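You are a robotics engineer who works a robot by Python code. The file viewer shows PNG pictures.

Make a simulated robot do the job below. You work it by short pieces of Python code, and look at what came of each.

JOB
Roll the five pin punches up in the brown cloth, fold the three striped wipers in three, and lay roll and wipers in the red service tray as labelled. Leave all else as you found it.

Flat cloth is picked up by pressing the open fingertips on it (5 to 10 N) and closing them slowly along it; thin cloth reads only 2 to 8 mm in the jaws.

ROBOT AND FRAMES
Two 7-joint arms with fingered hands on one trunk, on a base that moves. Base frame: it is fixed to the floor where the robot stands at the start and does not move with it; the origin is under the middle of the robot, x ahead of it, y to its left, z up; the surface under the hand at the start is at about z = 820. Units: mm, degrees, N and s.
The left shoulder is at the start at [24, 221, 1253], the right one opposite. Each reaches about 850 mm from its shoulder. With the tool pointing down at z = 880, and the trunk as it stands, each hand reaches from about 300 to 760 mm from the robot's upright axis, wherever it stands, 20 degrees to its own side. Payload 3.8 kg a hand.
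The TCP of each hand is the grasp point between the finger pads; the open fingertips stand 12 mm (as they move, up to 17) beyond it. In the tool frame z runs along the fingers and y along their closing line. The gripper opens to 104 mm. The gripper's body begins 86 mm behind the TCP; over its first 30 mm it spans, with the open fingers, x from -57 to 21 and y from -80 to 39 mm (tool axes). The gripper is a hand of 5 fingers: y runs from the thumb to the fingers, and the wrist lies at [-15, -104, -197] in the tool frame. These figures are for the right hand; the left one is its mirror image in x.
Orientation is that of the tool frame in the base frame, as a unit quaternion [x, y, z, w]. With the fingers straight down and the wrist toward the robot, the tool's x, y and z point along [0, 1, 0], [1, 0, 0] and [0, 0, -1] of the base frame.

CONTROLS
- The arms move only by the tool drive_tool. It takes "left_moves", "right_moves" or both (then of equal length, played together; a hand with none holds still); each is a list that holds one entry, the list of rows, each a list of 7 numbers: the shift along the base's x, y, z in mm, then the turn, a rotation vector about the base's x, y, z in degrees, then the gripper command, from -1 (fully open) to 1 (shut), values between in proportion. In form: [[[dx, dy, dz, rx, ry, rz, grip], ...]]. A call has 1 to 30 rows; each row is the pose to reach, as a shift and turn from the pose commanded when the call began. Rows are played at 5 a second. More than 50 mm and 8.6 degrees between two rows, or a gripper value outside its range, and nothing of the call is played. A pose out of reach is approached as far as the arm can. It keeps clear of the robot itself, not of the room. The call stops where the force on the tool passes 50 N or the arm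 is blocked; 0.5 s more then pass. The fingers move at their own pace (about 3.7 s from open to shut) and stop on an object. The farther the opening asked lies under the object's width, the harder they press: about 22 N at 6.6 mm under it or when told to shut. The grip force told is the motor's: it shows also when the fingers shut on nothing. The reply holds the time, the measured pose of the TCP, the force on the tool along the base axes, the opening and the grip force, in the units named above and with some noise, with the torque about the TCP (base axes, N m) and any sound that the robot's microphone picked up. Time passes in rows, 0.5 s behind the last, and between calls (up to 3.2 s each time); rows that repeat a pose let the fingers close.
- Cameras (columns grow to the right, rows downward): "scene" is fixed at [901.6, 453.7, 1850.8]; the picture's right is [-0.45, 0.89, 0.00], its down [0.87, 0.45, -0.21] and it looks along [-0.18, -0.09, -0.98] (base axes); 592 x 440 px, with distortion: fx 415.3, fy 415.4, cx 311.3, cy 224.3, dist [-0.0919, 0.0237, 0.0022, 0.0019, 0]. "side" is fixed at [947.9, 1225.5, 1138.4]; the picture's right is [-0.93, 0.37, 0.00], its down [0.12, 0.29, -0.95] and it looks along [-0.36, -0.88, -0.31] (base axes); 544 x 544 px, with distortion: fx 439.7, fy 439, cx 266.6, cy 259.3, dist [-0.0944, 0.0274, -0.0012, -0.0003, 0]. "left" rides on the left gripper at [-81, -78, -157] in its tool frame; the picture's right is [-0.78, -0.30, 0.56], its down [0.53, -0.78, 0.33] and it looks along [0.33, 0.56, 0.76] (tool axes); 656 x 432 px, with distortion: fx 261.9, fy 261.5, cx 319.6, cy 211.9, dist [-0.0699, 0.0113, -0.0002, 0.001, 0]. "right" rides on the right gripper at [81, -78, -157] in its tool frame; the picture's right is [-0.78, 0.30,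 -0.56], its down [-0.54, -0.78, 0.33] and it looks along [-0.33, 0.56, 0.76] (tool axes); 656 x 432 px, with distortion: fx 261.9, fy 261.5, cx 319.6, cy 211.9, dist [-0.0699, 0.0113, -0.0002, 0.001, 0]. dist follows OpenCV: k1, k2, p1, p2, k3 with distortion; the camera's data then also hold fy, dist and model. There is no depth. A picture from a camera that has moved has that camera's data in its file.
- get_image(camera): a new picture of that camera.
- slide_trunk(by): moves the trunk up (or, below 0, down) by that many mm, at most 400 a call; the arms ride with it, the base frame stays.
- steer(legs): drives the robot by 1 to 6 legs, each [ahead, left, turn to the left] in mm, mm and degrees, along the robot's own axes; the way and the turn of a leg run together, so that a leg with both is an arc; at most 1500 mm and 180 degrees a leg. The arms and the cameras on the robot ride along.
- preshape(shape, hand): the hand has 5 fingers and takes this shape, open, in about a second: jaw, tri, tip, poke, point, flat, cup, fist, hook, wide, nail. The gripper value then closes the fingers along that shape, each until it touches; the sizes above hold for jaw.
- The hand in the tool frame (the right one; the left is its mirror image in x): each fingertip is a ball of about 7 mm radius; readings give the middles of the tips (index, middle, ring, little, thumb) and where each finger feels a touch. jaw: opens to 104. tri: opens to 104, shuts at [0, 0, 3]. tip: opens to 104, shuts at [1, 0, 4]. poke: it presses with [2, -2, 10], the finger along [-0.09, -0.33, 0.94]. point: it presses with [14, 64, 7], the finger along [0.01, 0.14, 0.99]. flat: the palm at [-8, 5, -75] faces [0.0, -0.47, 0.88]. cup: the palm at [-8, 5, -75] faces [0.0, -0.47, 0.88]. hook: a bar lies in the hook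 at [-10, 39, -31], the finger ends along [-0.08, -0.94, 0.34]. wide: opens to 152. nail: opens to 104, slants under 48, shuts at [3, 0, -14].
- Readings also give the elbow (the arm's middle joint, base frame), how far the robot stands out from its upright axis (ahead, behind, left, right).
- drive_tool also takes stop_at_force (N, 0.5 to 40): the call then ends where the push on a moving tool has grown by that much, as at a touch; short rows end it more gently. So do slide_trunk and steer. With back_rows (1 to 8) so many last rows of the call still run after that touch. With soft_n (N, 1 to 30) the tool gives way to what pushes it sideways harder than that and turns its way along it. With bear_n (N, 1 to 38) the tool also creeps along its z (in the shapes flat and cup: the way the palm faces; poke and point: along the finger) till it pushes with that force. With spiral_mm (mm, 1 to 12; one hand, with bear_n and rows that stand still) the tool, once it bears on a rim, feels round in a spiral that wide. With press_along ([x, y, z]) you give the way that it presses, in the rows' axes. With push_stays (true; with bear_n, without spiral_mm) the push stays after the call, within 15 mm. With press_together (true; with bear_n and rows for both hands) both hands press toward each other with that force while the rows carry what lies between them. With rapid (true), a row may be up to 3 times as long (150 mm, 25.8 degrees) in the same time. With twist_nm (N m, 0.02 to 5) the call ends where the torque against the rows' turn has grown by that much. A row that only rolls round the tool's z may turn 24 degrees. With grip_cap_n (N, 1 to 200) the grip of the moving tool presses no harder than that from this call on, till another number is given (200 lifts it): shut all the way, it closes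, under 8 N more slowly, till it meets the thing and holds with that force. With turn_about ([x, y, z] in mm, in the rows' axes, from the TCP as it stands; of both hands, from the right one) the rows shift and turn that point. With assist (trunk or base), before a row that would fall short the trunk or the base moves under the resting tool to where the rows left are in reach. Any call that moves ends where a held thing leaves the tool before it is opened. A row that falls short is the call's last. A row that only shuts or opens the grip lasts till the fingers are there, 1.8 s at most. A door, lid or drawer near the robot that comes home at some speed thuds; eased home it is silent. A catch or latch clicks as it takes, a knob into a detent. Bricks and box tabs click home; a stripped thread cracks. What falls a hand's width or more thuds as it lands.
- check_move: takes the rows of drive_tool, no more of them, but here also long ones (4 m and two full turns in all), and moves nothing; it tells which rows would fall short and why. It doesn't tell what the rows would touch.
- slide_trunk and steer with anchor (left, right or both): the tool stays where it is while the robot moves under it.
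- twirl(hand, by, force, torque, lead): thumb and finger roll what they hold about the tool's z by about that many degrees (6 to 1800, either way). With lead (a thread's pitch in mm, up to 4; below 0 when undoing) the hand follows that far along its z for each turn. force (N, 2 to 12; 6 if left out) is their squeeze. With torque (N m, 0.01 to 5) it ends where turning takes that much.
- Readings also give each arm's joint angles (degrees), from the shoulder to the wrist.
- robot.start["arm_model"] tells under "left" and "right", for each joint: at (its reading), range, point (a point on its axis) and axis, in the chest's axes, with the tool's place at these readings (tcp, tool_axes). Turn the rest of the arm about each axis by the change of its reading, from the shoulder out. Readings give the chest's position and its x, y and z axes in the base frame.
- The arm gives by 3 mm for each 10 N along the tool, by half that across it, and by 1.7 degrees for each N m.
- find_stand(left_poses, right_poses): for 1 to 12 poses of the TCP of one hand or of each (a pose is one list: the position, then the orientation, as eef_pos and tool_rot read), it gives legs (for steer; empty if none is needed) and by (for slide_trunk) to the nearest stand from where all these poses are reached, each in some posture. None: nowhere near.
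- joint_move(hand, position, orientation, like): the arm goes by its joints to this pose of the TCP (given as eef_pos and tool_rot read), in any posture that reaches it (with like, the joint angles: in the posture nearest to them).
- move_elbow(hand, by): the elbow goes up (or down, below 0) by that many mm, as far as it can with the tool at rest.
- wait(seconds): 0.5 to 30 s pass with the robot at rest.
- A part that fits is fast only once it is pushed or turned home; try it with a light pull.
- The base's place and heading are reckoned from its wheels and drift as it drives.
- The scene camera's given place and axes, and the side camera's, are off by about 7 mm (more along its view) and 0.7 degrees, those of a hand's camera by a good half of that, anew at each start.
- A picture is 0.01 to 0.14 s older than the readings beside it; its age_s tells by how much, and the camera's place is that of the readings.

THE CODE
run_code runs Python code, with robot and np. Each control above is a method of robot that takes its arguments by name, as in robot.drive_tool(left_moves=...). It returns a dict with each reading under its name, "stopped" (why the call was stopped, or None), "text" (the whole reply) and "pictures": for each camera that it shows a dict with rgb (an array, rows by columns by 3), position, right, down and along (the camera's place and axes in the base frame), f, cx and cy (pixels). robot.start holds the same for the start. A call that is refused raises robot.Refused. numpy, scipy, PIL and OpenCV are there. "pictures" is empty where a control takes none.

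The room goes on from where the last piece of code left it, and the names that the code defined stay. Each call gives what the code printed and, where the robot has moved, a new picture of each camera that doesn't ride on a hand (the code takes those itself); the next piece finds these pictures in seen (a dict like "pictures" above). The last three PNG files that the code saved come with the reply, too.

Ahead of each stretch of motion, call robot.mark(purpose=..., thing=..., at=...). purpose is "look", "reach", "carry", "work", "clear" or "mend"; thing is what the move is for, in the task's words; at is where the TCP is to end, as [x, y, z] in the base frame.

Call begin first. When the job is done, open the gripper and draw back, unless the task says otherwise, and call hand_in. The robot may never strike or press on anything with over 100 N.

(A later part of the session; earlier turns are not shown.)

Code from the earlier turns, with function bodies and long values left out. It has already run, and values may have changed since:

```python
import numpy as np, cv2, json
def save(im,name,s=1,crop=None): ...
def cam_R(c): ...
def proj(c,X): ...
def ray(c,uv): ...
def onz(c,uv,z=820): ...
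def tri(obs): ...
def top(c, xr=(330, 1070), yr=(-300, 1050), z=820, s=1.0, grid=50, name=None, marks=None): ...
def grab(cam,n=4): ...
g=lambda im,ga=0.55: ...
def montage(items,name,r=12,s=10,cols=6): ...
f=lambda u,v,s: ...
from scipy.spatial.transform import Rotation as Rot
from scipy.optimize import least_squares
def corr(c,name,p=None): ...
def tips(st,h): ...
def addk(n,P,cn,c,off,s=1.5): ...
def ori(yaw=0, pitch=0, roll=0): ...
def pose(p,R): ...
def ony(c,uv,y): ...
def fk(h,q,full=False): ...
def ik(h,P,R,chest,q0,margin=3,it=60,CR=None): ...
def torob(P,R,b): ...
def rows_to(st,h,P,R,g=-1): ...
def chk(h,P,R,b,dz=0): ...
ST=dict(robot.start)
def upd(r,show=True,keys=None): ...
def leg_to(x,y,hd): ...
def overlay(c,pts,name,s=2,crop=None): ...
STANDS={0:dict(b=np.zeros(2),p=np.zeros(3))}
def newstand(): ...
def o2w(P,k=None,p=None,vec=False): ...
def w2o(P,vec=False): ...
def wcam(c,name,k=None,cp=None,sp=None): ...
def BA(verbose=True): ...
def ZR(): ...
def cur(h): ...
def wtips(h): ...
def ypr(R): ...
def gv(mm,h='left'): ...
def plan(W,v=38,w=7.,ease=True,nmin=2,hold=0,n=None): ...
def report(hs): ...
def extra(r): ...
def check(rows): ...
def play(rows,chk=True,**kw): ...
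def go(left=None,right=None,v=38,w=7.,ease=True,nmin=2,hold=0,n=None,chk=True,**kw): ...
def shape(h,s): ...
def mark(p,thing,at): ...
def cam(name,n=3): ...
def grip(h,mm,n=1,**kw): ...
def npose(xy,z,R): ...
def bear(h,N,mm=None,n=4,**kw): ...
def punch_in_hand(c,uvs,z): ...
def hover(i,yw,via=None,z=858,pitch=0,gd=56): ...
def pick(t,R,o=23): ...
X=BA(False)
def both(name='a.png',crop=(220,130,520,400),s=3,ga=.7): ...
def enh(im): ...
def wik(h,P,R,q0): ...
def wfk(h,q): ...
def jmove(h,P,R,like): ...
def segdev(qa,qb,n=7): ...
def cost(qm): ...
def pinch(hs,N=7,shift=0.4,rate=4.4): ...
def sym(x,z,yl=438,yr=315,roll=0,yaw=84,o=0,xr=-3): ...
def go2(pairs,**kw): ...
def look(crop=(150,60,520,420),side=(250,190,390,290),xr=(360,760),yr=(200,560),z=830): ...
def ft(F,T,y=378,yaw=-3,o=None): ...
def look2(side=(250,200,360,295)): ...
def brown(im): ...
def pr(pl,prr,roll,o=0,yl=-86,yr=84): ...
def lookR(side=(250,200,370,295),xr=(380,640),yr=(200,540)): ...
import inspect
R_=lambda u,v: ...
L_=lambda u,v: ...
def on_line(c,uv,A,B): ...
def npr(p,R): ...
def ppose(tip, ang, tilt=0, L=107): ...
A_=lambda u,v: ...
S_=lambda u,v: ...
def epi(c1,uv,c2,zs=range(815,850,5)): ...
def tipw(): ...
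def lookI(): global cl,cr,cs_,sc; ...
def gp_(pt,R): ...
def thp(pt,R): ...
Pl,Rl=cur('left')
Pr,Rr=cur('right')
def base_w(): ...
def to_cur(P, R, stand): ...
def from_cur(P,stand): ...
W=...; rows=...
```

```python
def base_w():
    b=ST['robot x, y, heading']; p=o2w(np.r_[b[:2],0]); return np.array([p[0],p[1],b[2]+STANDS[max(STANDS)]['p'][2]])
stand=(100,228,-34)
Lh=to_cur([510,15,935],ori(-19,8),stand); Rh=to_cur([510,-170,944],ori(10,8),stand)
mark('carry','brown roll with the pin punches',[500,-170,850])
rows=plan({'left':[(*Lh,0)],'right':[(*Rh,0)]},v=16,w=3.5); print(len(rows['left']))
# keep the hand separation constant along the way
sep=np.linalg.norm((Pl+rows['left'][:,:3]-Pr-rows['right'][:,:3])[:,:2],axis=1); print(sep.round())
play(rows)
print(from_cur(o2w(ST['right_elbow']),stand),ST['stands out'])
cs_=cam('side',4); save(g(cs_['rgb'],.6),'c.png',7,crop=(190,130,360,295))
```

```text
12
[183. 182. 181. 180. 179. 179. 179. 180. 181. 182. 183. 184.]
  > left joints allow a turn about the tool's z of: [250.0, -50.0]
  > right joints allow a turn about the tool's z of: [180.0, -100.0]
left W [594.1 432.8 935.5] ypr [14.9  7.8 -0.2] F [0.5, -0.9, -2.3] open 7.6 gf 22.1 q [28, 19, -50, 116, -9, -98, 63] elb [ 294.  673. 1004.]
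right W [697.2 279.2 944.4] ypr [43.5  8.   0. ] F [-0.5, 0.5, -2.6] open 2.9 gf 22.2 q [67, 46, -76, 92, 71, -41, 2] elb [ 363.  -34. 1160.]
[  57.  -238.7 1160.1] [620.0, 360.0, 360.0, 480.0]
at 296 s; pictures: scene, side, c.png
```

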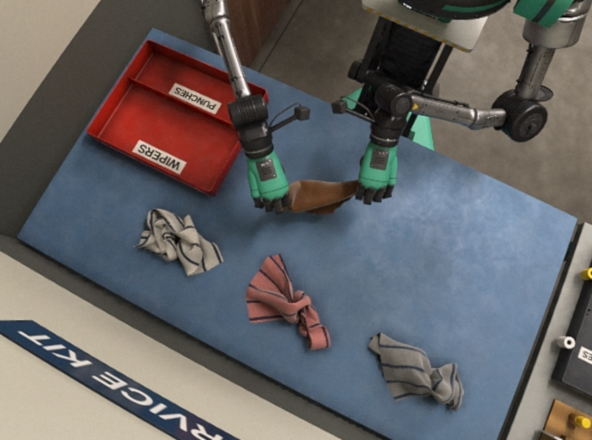

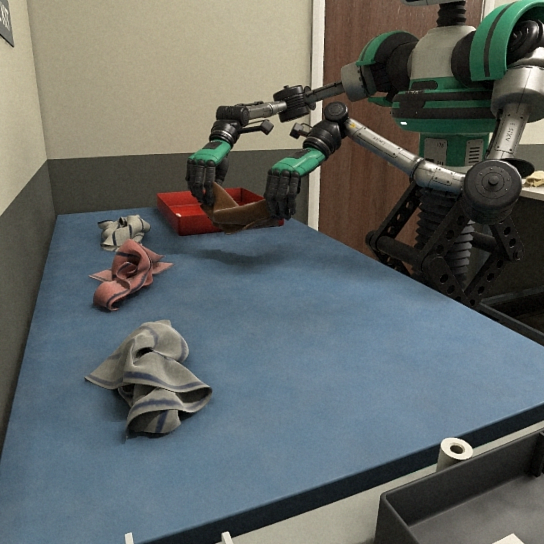

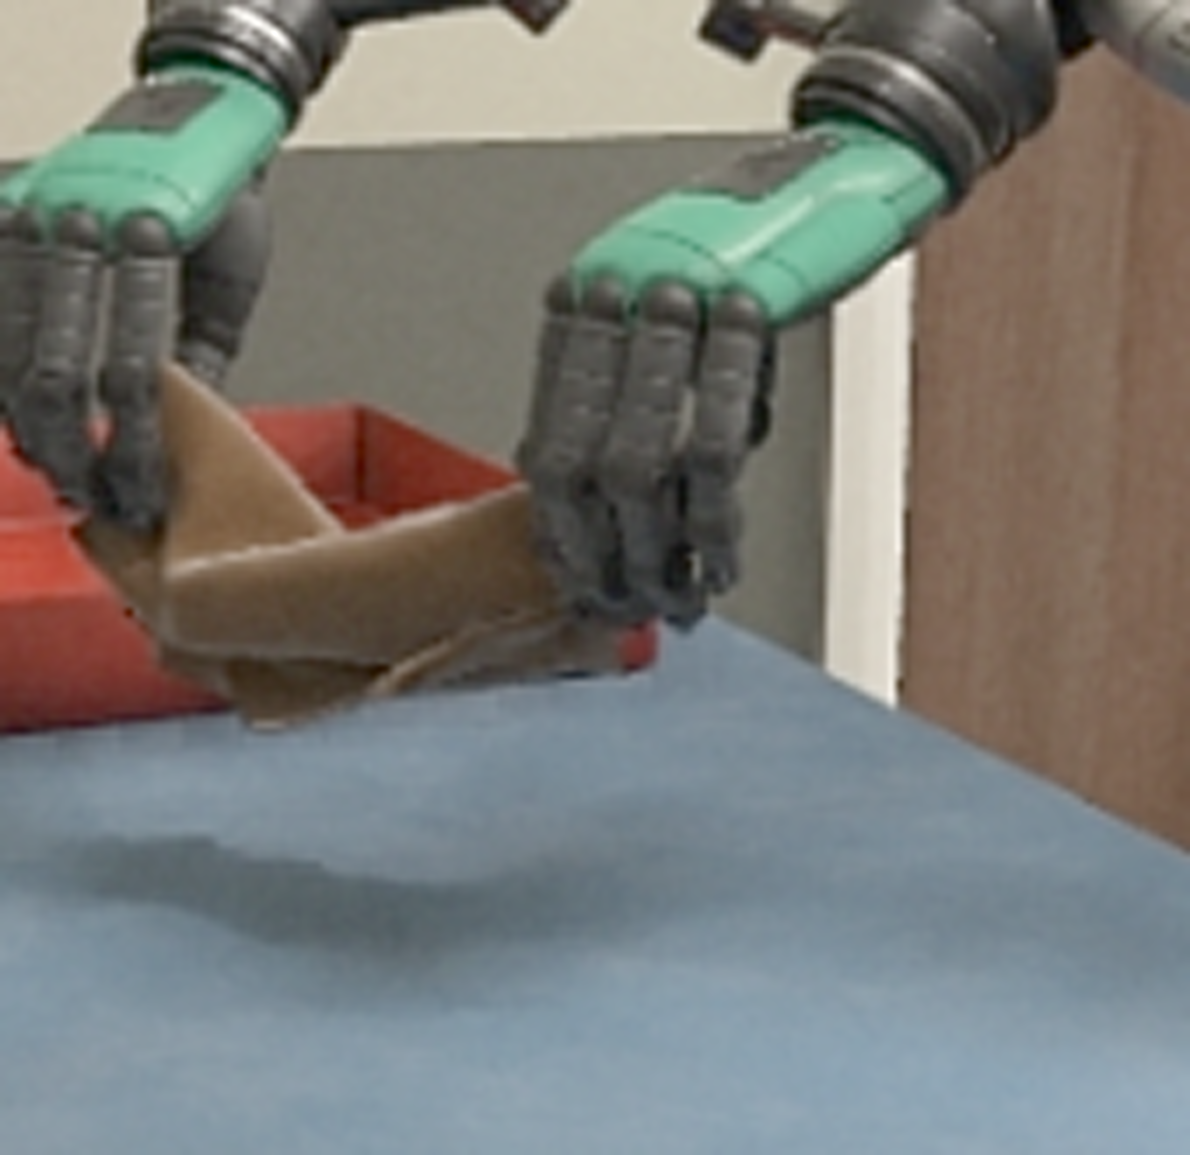

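```python
def drive_to(x,y,hd,**kw):
    # world stand -> told
    p=w2o([x,y,0]); h=hd-STANDS[max(STANDS)]['p'][2]
    r=upd(robot.steer(legs=[leg_to(p[0],p[1],h)],**kw),False); extra(r); newstand(); print(ST['robot x, y, heading'],base_w()); report(['left','right']); return r
drive_to(*stand)
a=[cam('left',2),cam('right',2)]; sc=cam('scene',3); cs_=cam('side',4)
save(np.hstack([g(a[0]['rgb'],.7),g(a[1]['rgb'],.7)]),'a.png',1.45)
save(g(cs_['rgb'],.6),'c.png',8,crop=(150,120,310,250))
top(sc,xr=(380,780),yr=(-330,150),z=872,s=2.5,grid=20,name='b.png')
```

```text
[97.0, 224.6, -34.0] [ 96.8 231.1 -34.7]
left W [506.1  15.6 935.3] ypr [-19.5   7.8  -0.1] F [-0.2, -1.2, -2.6] open 7.6 gf 21.2 q [28, 19, -50, 116, -9, -98, 63] elb [ 399.  381. 1004.]
right W [ 504.2 -169.7  943.8] ypr [ 9.  8. -0.] F [-0.1, 0.4, -2.6] open 2.9 gf 21.5 q [67, 46, -76, 92, 71, -40, 2] elb [  57. -241. 1160.]
at 304 s; pictures: scene, side, a.png, c.png, b.png
```

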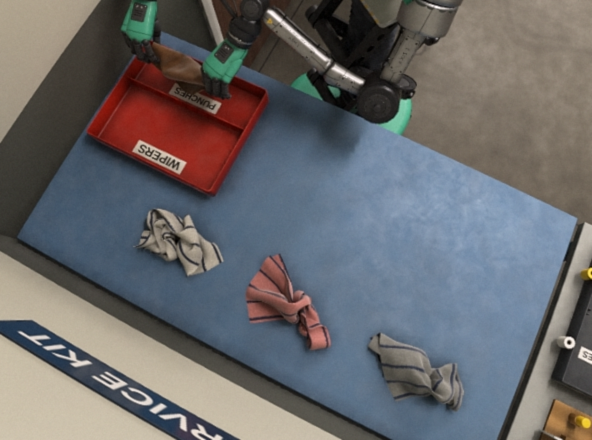

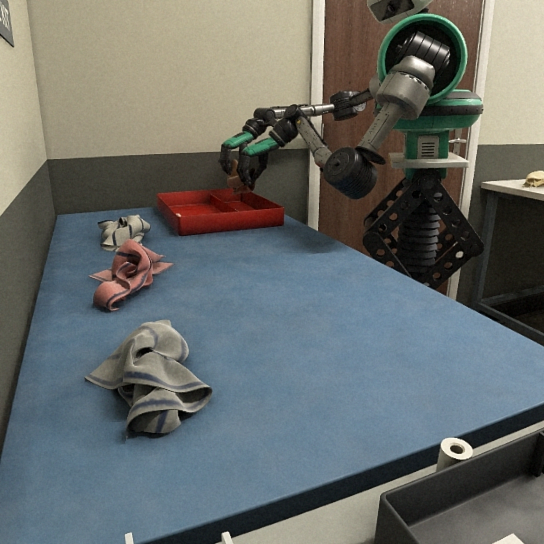

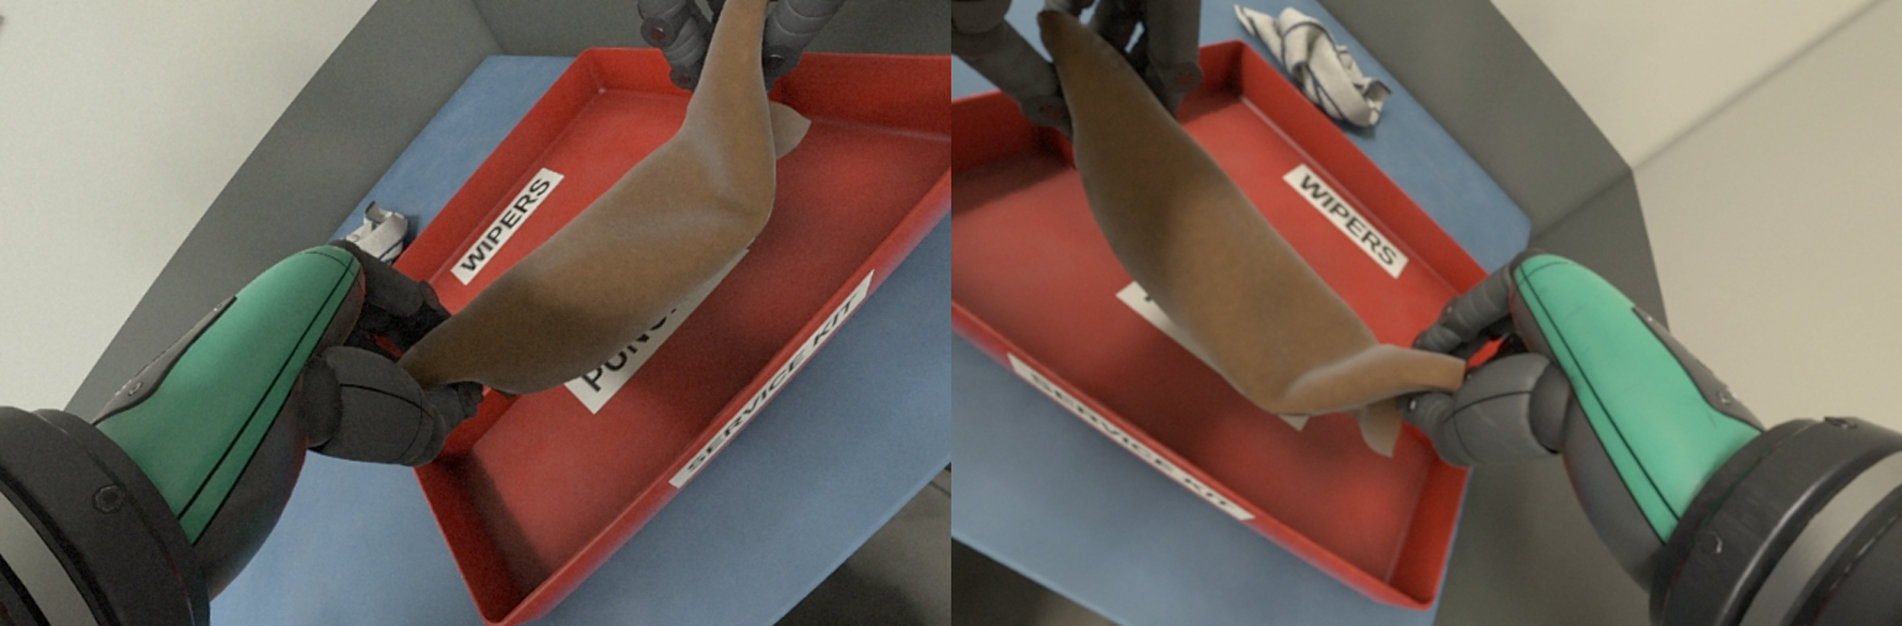

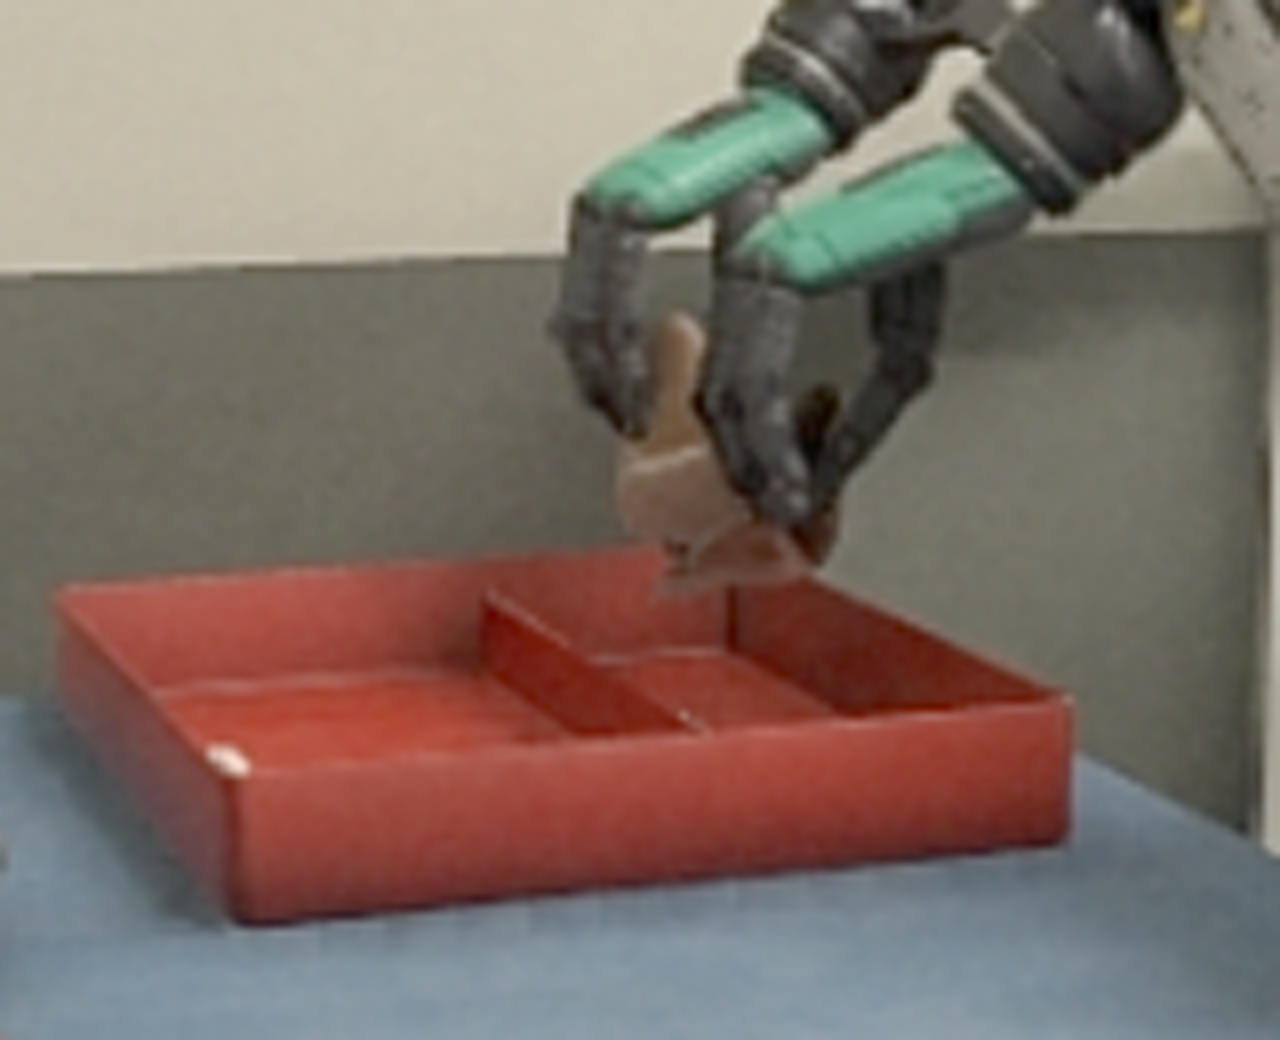

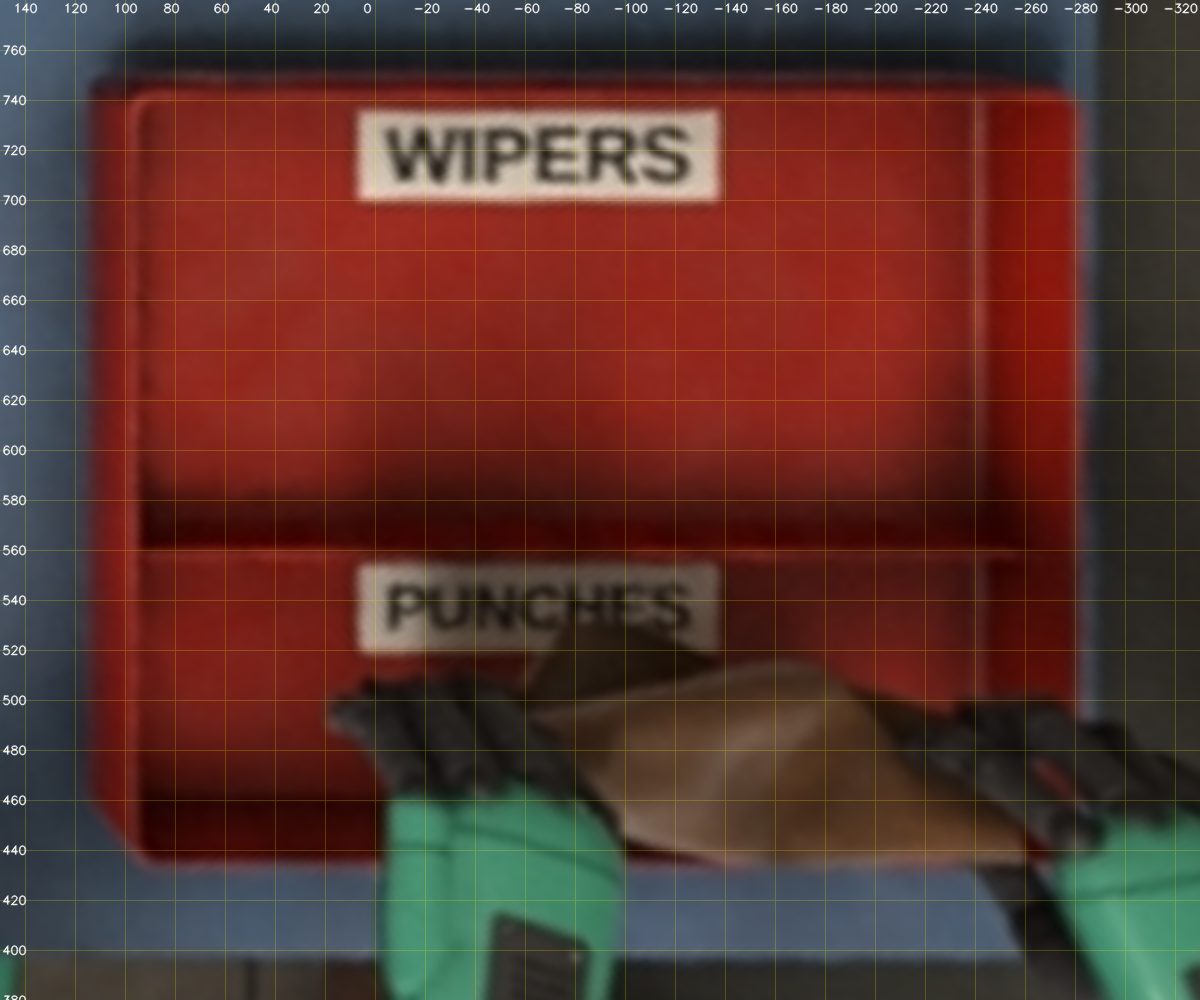

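```python
print({k:np.round(v,1) for k,v in X.items()} if isinstance(X,dict) else X)
TP={'NL':[436,96,872],'NR':[436,-279,872],'FR':[741,-279,872],'FL':[741,96,872]}
lab={'W%d'%i:onz(sc,proj(sc,p),820) for i,p in enumerate([[736,6.5,872],[736,-137.5,872],[699.5,-137.5,872],[699.5,6.5,872]])}
lab.update({'P%d'%i:onz(sc,proj(sc,p),820) for i,p in enumerate([[554.5,6.5,872],[554.5,-137.5,872],[518.5,-137.5,872],[518.5,6.5,872]])})
print(lab)
overlay(dict(a[0],rgb=g(a[0]['rgb'],.7)),{**TP,**lab},'a.png',s=3,crop=(250,0,656,432))
overlay(dict(a[1],rgb=g(a[1]['rgb'],.7)),{**TP,**lab},'b.png',s=3,crop=(0,0,406,432))
```

```text
{'bFR': array([1066.8, -330. ,  816. ]), 'cFL': array([728.7, 494.8, 817.6]), 'cFR': array([726.3, 242. , 818.4]), 'cNL': array([406.6, 502.4, 819.1]), 'cNR': array([404.2, 249.5, 818. ]), 'l0': array([418.3, 390. , 972.1]), 'l1': array([420.5, 406.7, 970.6]), 'l4': array([302.2, 395.9, 974.1]), 'p1h': array([536.1, 649.9, 823.4]), 'p1t': array([480.6, 510.4, 822.5]), 'p2h': array([550.2, 794.6, 823.5]), 'p2t': array([401. , 766.1, 823.2]), 'p3h': array([844.5, 699. , 822.7]), 'p3t': array([695.5, 709.4, 823.2]), 'p4h': array([652. , 790.1, 822.8]), 'p4t': array([802.8, 785.5, 822.9]), 'p5h': array([973.1, 670.4, 823.4]), 'p5t': array([989. , 522.7, 823.7]), 'r0': array([ 590.8,   17.7, 1021.7]), 'r4': array([ 474. ,   11.5, 1023.3]), 'tFL': array([740. ,  96. , 872.6]), 'tNL': array([439.1,  97.2, 872.6]), 'wc': array([877.2, 198. , 817.2])}
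{'W0': array([727.4, -17.4, 820. ]), 'W1': array([ 727.4, -169.1,  820. ]), 'W2': array([ 688.9, -169.1,  820. ]), 'W3': array([688.9, -17.4, 820. ]), 'P0': array([536.2, -17.4, 820. ]), 'P1': array([ 536.2, -169.1,  820. ]), 'P2': array([ 498.2, -169.1,  820. ]), 'P3': array([498.2, -17.4, 820. ])}
at 304 s; pictures: a.png, b.png
```

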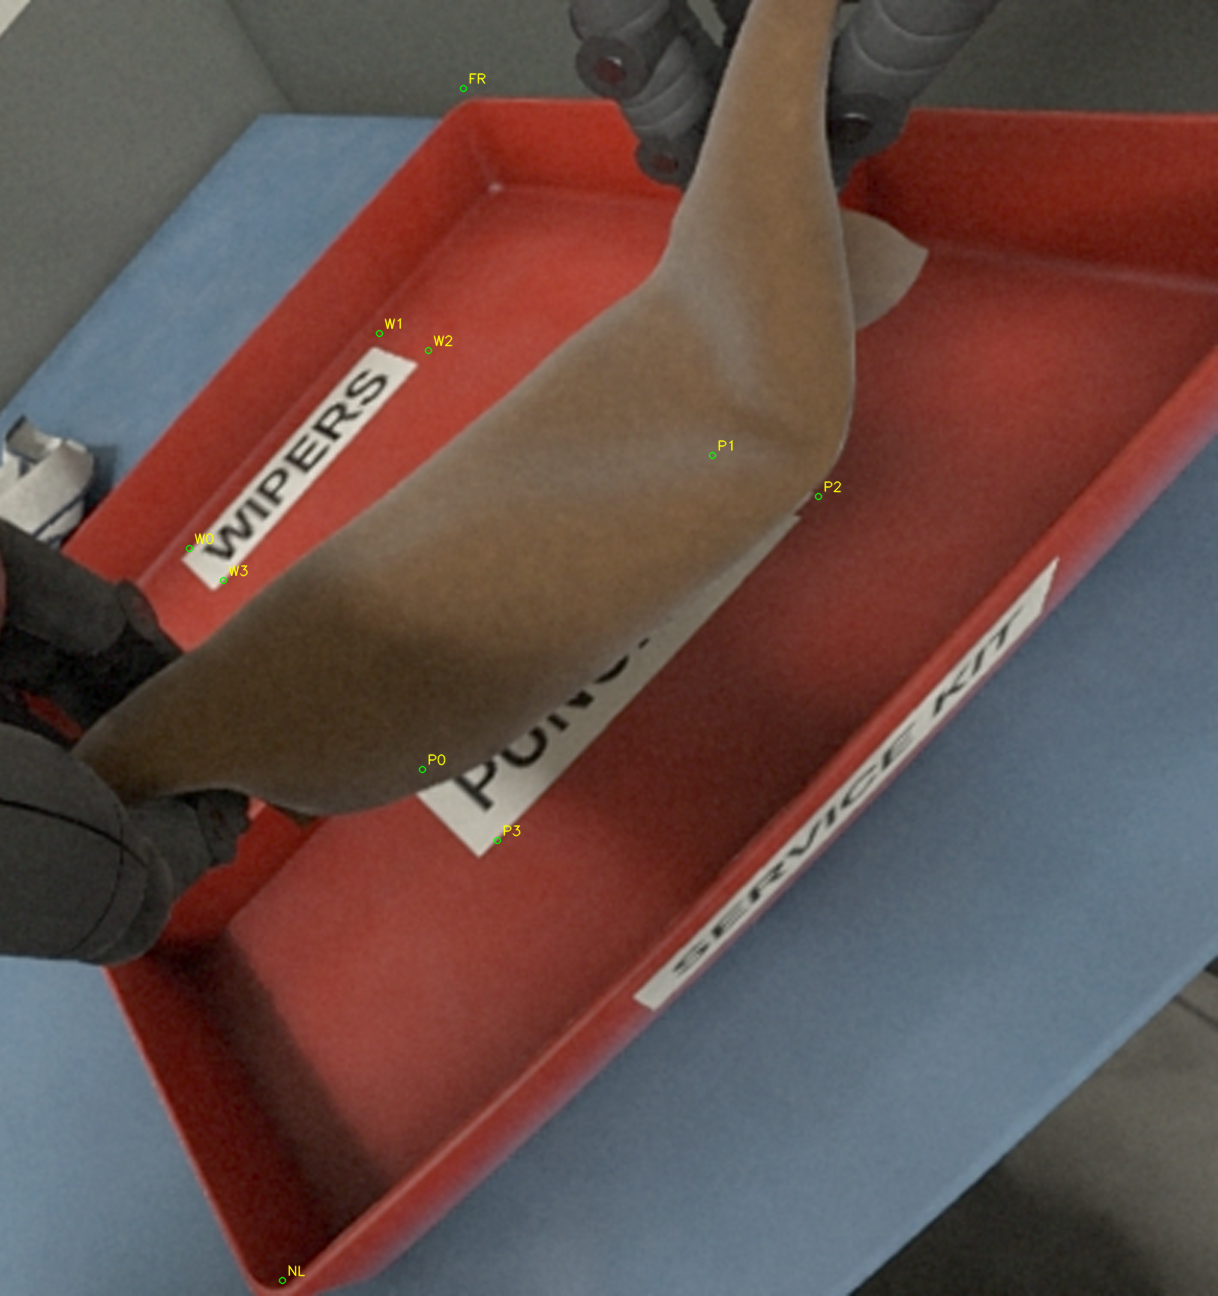

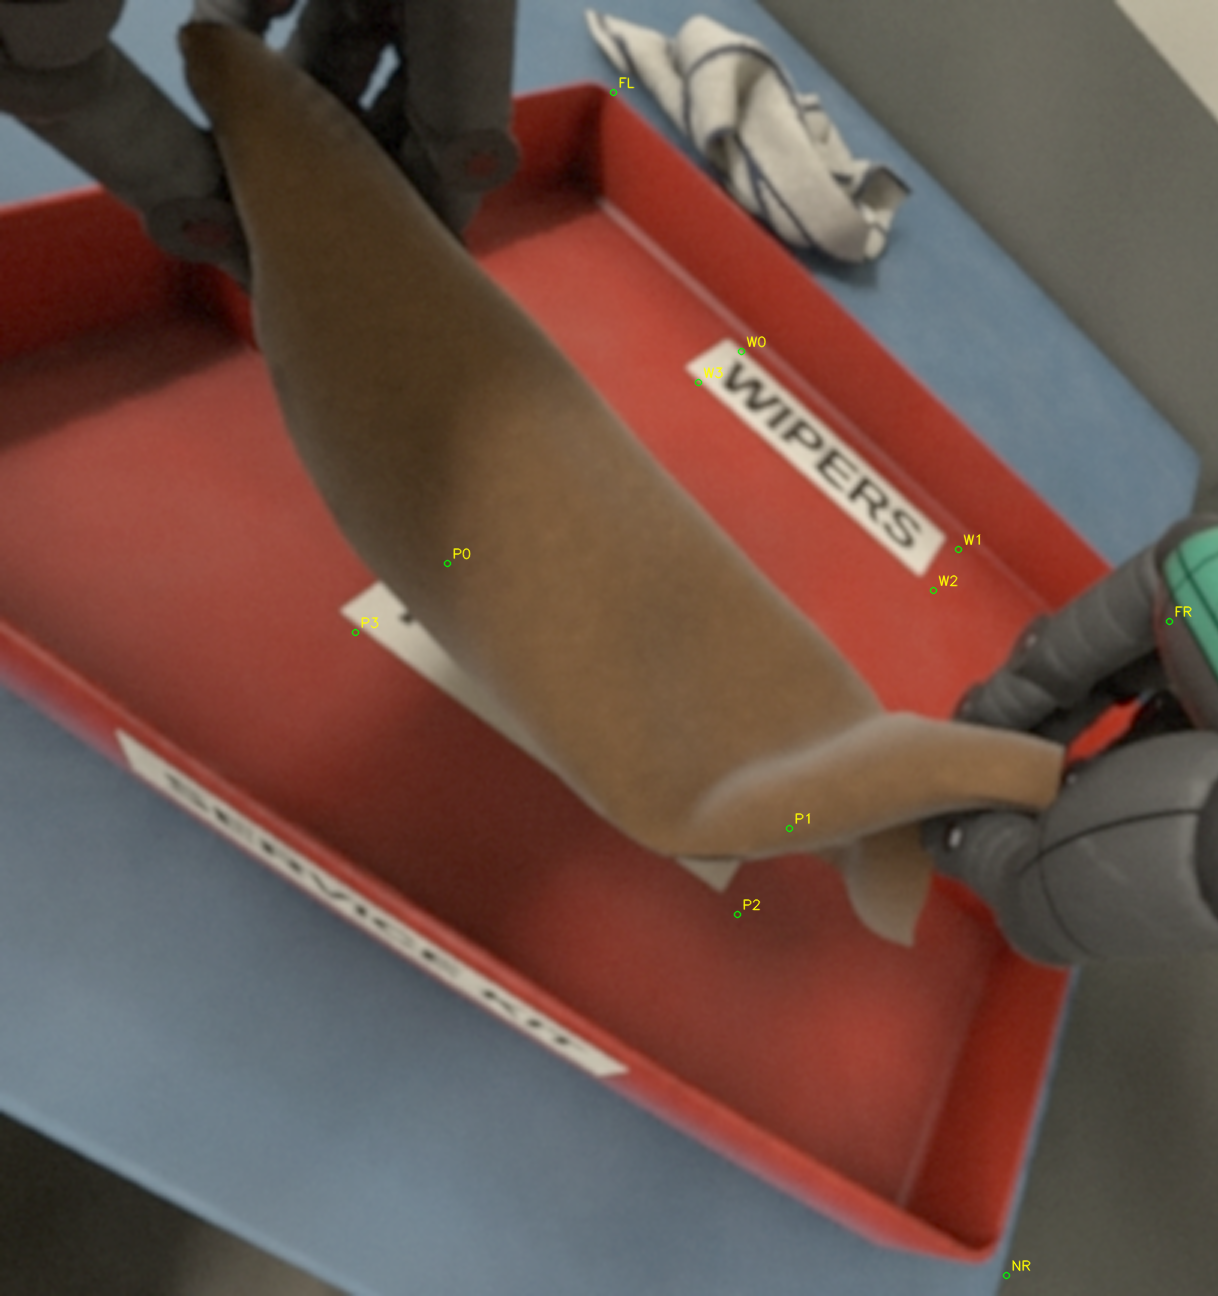

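```python
def refit(obs):
    # obs: (world cam dict made with present stand, uv, known world point); fits a planar correction
    k=max(STANDS); b=base_w()
    seen_=np.array([onz(c,uv,P[2]) for c,uv,P in obs]); kn=np.array([P for c,uv,P in obs],float)
    def res(p): 
        q=Rot.from_euler('z',p[2],degrees=True).apply(seen_-[b[0],b[1],0])+[b[0]+p[0],b[1]+p[1],0]
        return np.r_[(q-kn)[:,:2].ravel(),p[2]*3]
    s=least_squares(res,[0,0,0]); print('corr',s.x,'res',np.round(s.fun,1))
    STANDS[k]['p']=STANDS[k]['p']+s.x
La=lambda u,v:(250+u/3-.33,v/3-.33); Ra=lambda u,v:(u/3-.33,v/3-.33)
obs=[(a[0],La(373,347),lab['W1']),(a[0],La(417,363),lab['W2']),(a[0],La(213,590),lab['W3']),(a[0],La(181,558),lab['W0']),(a[0],La(480,857),lab['P3']),(a[0],La(800,517),lab['P2']),
     (a[1],Ra(729,338),lab['W0']),(a[1],Ra(946,537),lab['W1']),(a[1],Ra(921,577),lab['W2']),(a[1],Ra(684,367),lab['W3']),(a[1],Ra(340,610),lab['P3']),(a[1],Ra(723,892),lab['P2'])]
refit(obs); report(['left','right'])
a=[cam('left',2),cam('right',2)]
print('near rim',onz(a[0],La(640,990),872),onz(a[0],La(1055,555),872),onz(a[1],Ra(120,728),872),onz(a[1],Ra(630,1066),872))
print('corner',tri([(a[0],La(928,252)),(a[1],Ra(912,946))]))
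print('near bulge',tri([(a[0],La(850,440)),(a[1],Ra(680,855))]),'far bulge',tri([(a[0],La(655,275)),(a[1],Ra(885,712))]))
for h in('left','right'): print(wtips(h).round())
```

```text
corr [-1.1 -9.3  0.1] res [-4.6  0.3 -1.  -0.1  0.1 -1.2 -0.9 -1.3 -0.6 -0.8 -0.8  0.3  0.9  0.7  0.3  1.1  1.2  0.7  0.4  1.   2.1 -0.5  2.8 -0.2  0.3]
left W [505.4   7.  935.3] ypr [-19.4   7.8  -0.1] F [-0.2, -1.2, -2.6] open 7.6 gf 21.2 q [28, 19, -50, 116, -9, -98, 63] elb [ 399.  381. 1004.]
right W [ 503.7 -178.3  943.8] ypr [ 9.1  8.  -0. ] F [-0.1, 0.4, -2.6] open 2.9 gf 21.5 q [67, 46, -76, 92, 71, -40, 2] elb [  57. -241. 1160.]
near rim [428.  -26.3 872. ] [ 428.1 -157.1  872. ] [431.5 -28.6 872. ] [ 432.4 -161.3  872. ]
corner (array([ 486.8, -205.8,  897.5]), [array([-2.6, -1. ]), array([-1.1,  2.1])])
near bulge (array([ 458.3, -134.2,  925.4]), [array([-3.9, -1.8]), array([-2.1,  3.2])]) far bulge (array([ 516.5, -155. ,  933. ]), [array([-2.2, -1.2]), array([-1.3,  1.9])])
[[518.  -4. 933.]
 [518.  15. 934.]
 [521.  31. 936.]
 [527.  45. 948.]
 [502.   6. 935.]]
[[ 513. -174.  941.]
 [ 515. -188.  942.]
 [ 511. -205.  942.]
 [ 513. -220.  956.]
 [ 499. -180.  942.]]
at 304 s; pictures: none, as the robot has not moved
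```

```python
mark('carry','brown roll with the pin punches',[504,-178,850])
go(left=[([513,7,885],ori(-17,7),0),([512,7,860],ori(-16,6),0),([503,8,838],ori(-16,6),0)],right=[([513,-178,895],ori(10,7),0),([513,-178,871],ori(10,6),0),([503,-179,850],ori(10,6),0)],v=13,hold=2)
def lookT():
    global a,sc,cs_
    a=[cam('left',2),cam('right',2)]; sc=cam('scene',3); cs_=cam('side',4)
    save(np.hstack([g(a[0]['rgb'],.6),g(a[1]['rgb'],.6)]),'a.png',1.45)
    save(g(cs_['rgb'],.55),'c.png',8,crop=(150,130,310,250))
    top(dict(sc,rgb=g(sc['rgb'],.65)),xr=(380,780),yr=(-330,150),z=835,s=2.5,grid=20,name='b.png')
lookT()
```

```text
> left_mean force: [0.32, -0.2, 0.41]
  > right_mean force: [0.22, -0.47, 1.23]
  > left joints allow a turn about the tool's z of: [250.0, -60.0]
  > right joints allow a turn about the tool's z of: [160.0, -70.0]
left W [502.4   8.7 839.5] ypr [-16.2   6.3  -0.2] F [0.3, -0.3, 0.4] open 7.6 gf 21.6 q [23, 19, -53, 104, -14, -87, 72] elb [376. 392. 991.]
right W [ 502.5 -178.   851.5] ypr [9.8 5.9 0. ] F [0.1, -0.5, 1.5] open 2.9 gf 22.0 q [60, 40, -78, 82, 70, -34, -5] elb [  72. -223. 1125.]
at 306 s; pictures: scene, side, a.png, c.png, b.png
```

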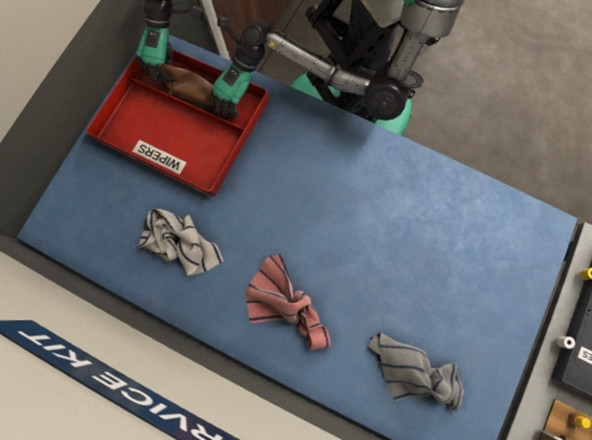

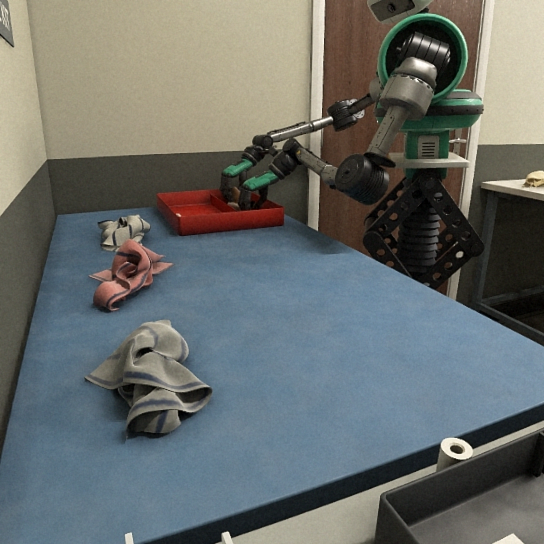

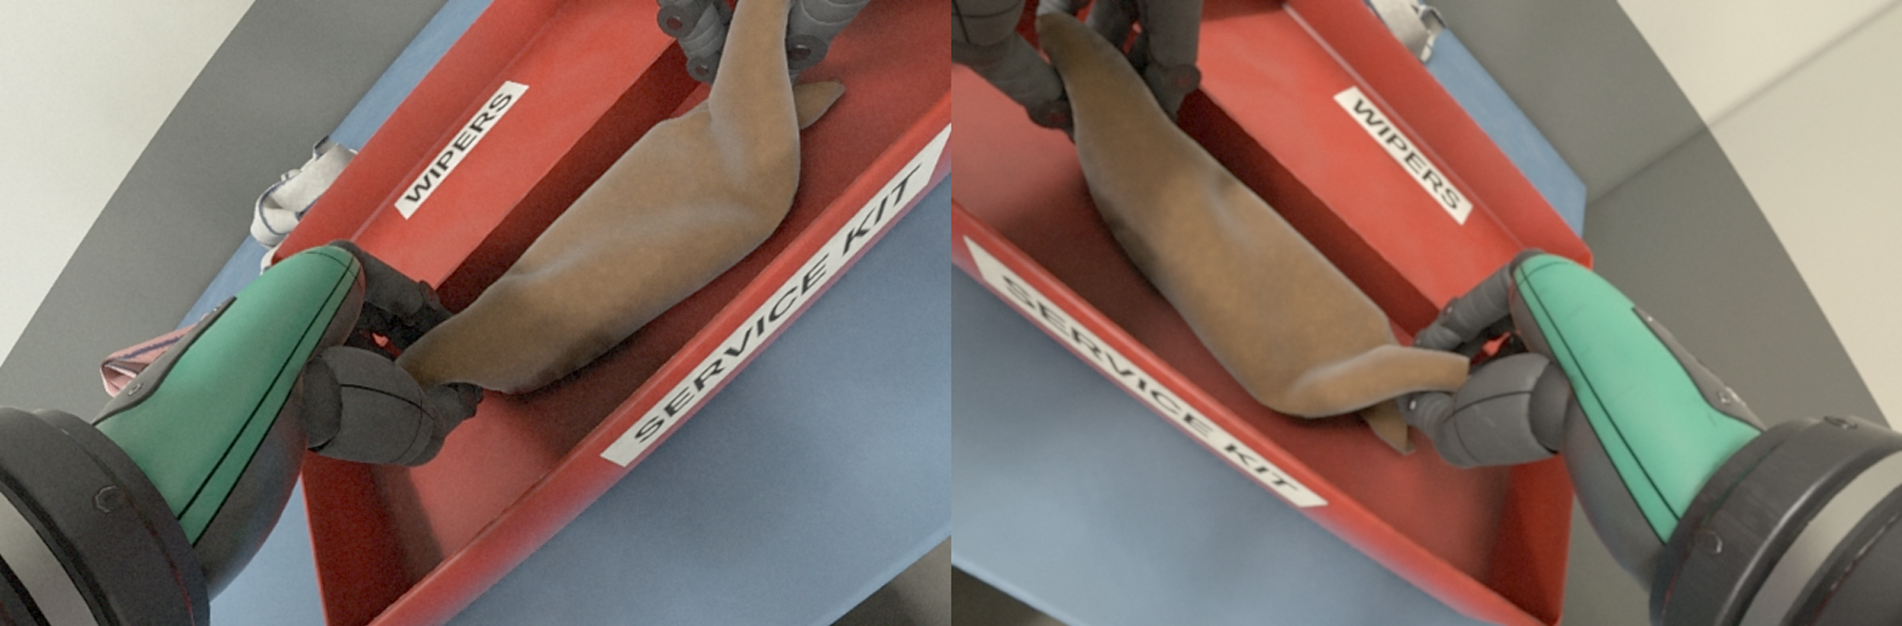

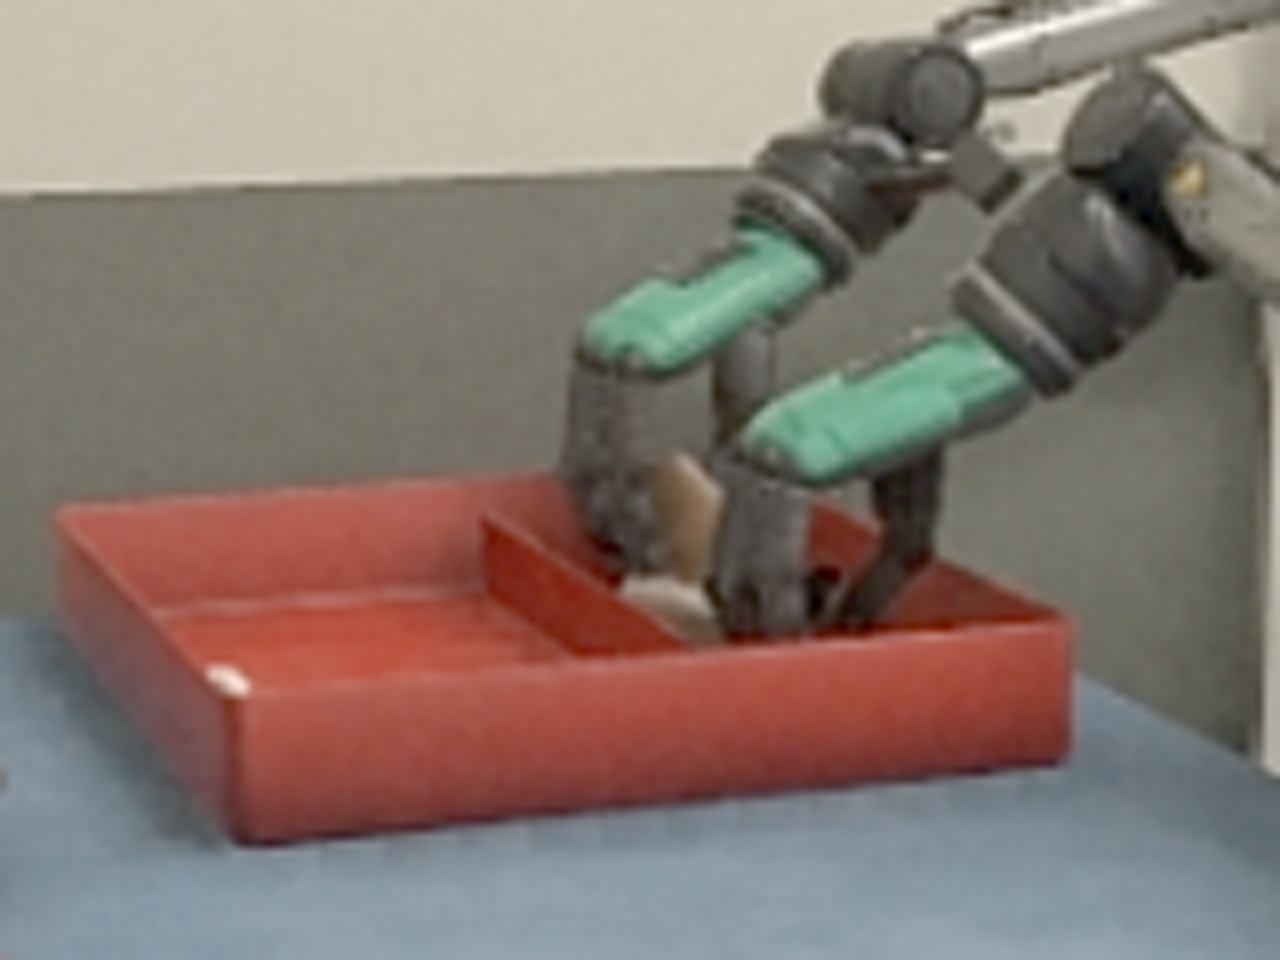

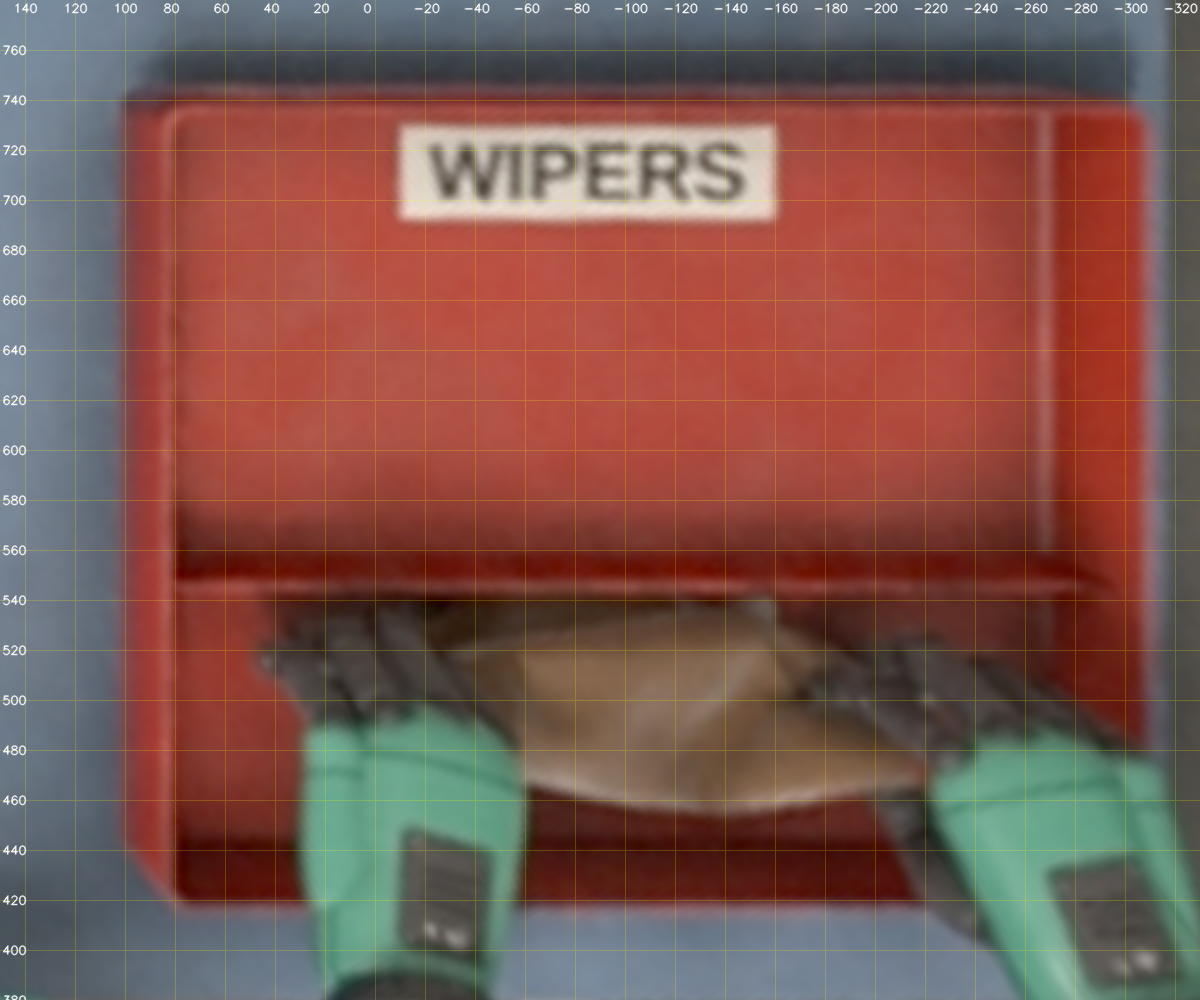

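```python
Pl,Rl=cur('left'); Pr,Rr=cur('right')
mark('clear','brown roll with the pin punches',[510,-185,950])
go(left=[(Pl+[-1,1,0],Rl,34)],right=[(Pr+[-1,-1,0],Rr,34)],n=6,ease=False,hold=1)
go(left=[(Pl+[0,10,22],Rl,40),(Pl+[2,20,50],Rl,52),([520,45,935],ori(-25,6),52)],right=[(Pr+[0,-9,22],Rr,40),(Pr+[2,-14,50],Rr,52),([520,-180,945],ori(15,6),52)],v=14)
lookT()
```

```text
> left_touch: [-, -, [31.0, 43.5, -11.1], -, -]
  > left joints allow a turn about the tool's z of: [250.0, -60.0]
  > right joints allow a turn about the tool's z of: [150.0, -70.0]
left W [501.4   9.  838.4] ypr [-16.    6.3  -0.2] F [-2.4, 0.1, 0.4] open 34.9 gf 0.0 q [22, 19, -53, 104, -14, -87, 72] elb [375. 392. 990.]
right W [ 501.8 -178.9  850.5] ypr [9.8 5.9 0. ] F [0.0, -0.4, 0.1] open 31.0 gf 0.1 q [60, 40, -78, 81, 70, -34, -6] elb [  72. -223. 1125.]
  > left joints allow a turn about the tool's z of: [240.0, -60.0]
  > right joints allow a turn about the tool's z of: [160.0, -70.0]
left W [520.7  44.2 935.1] ypr [-24.9   5.9   0.3] F [-0.1, -0.5, 0.1] open 51.1 gf 0.0 q [25, 28, -45, 122, 0, -93, 58] elb [ 408.  427. 1012.]
right W [ 520.6 -180.4  944.9] ypr [15.2  6.  -0.1] F [0.0, -0.4, 0.0] open 49.7 gf 0.0 q [68, 41, -75, 84, 80, -44, -12] elb [  83. -234. 1160.]
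at 313 s; pictures: scene, side, a.png, c.png, b.png
```

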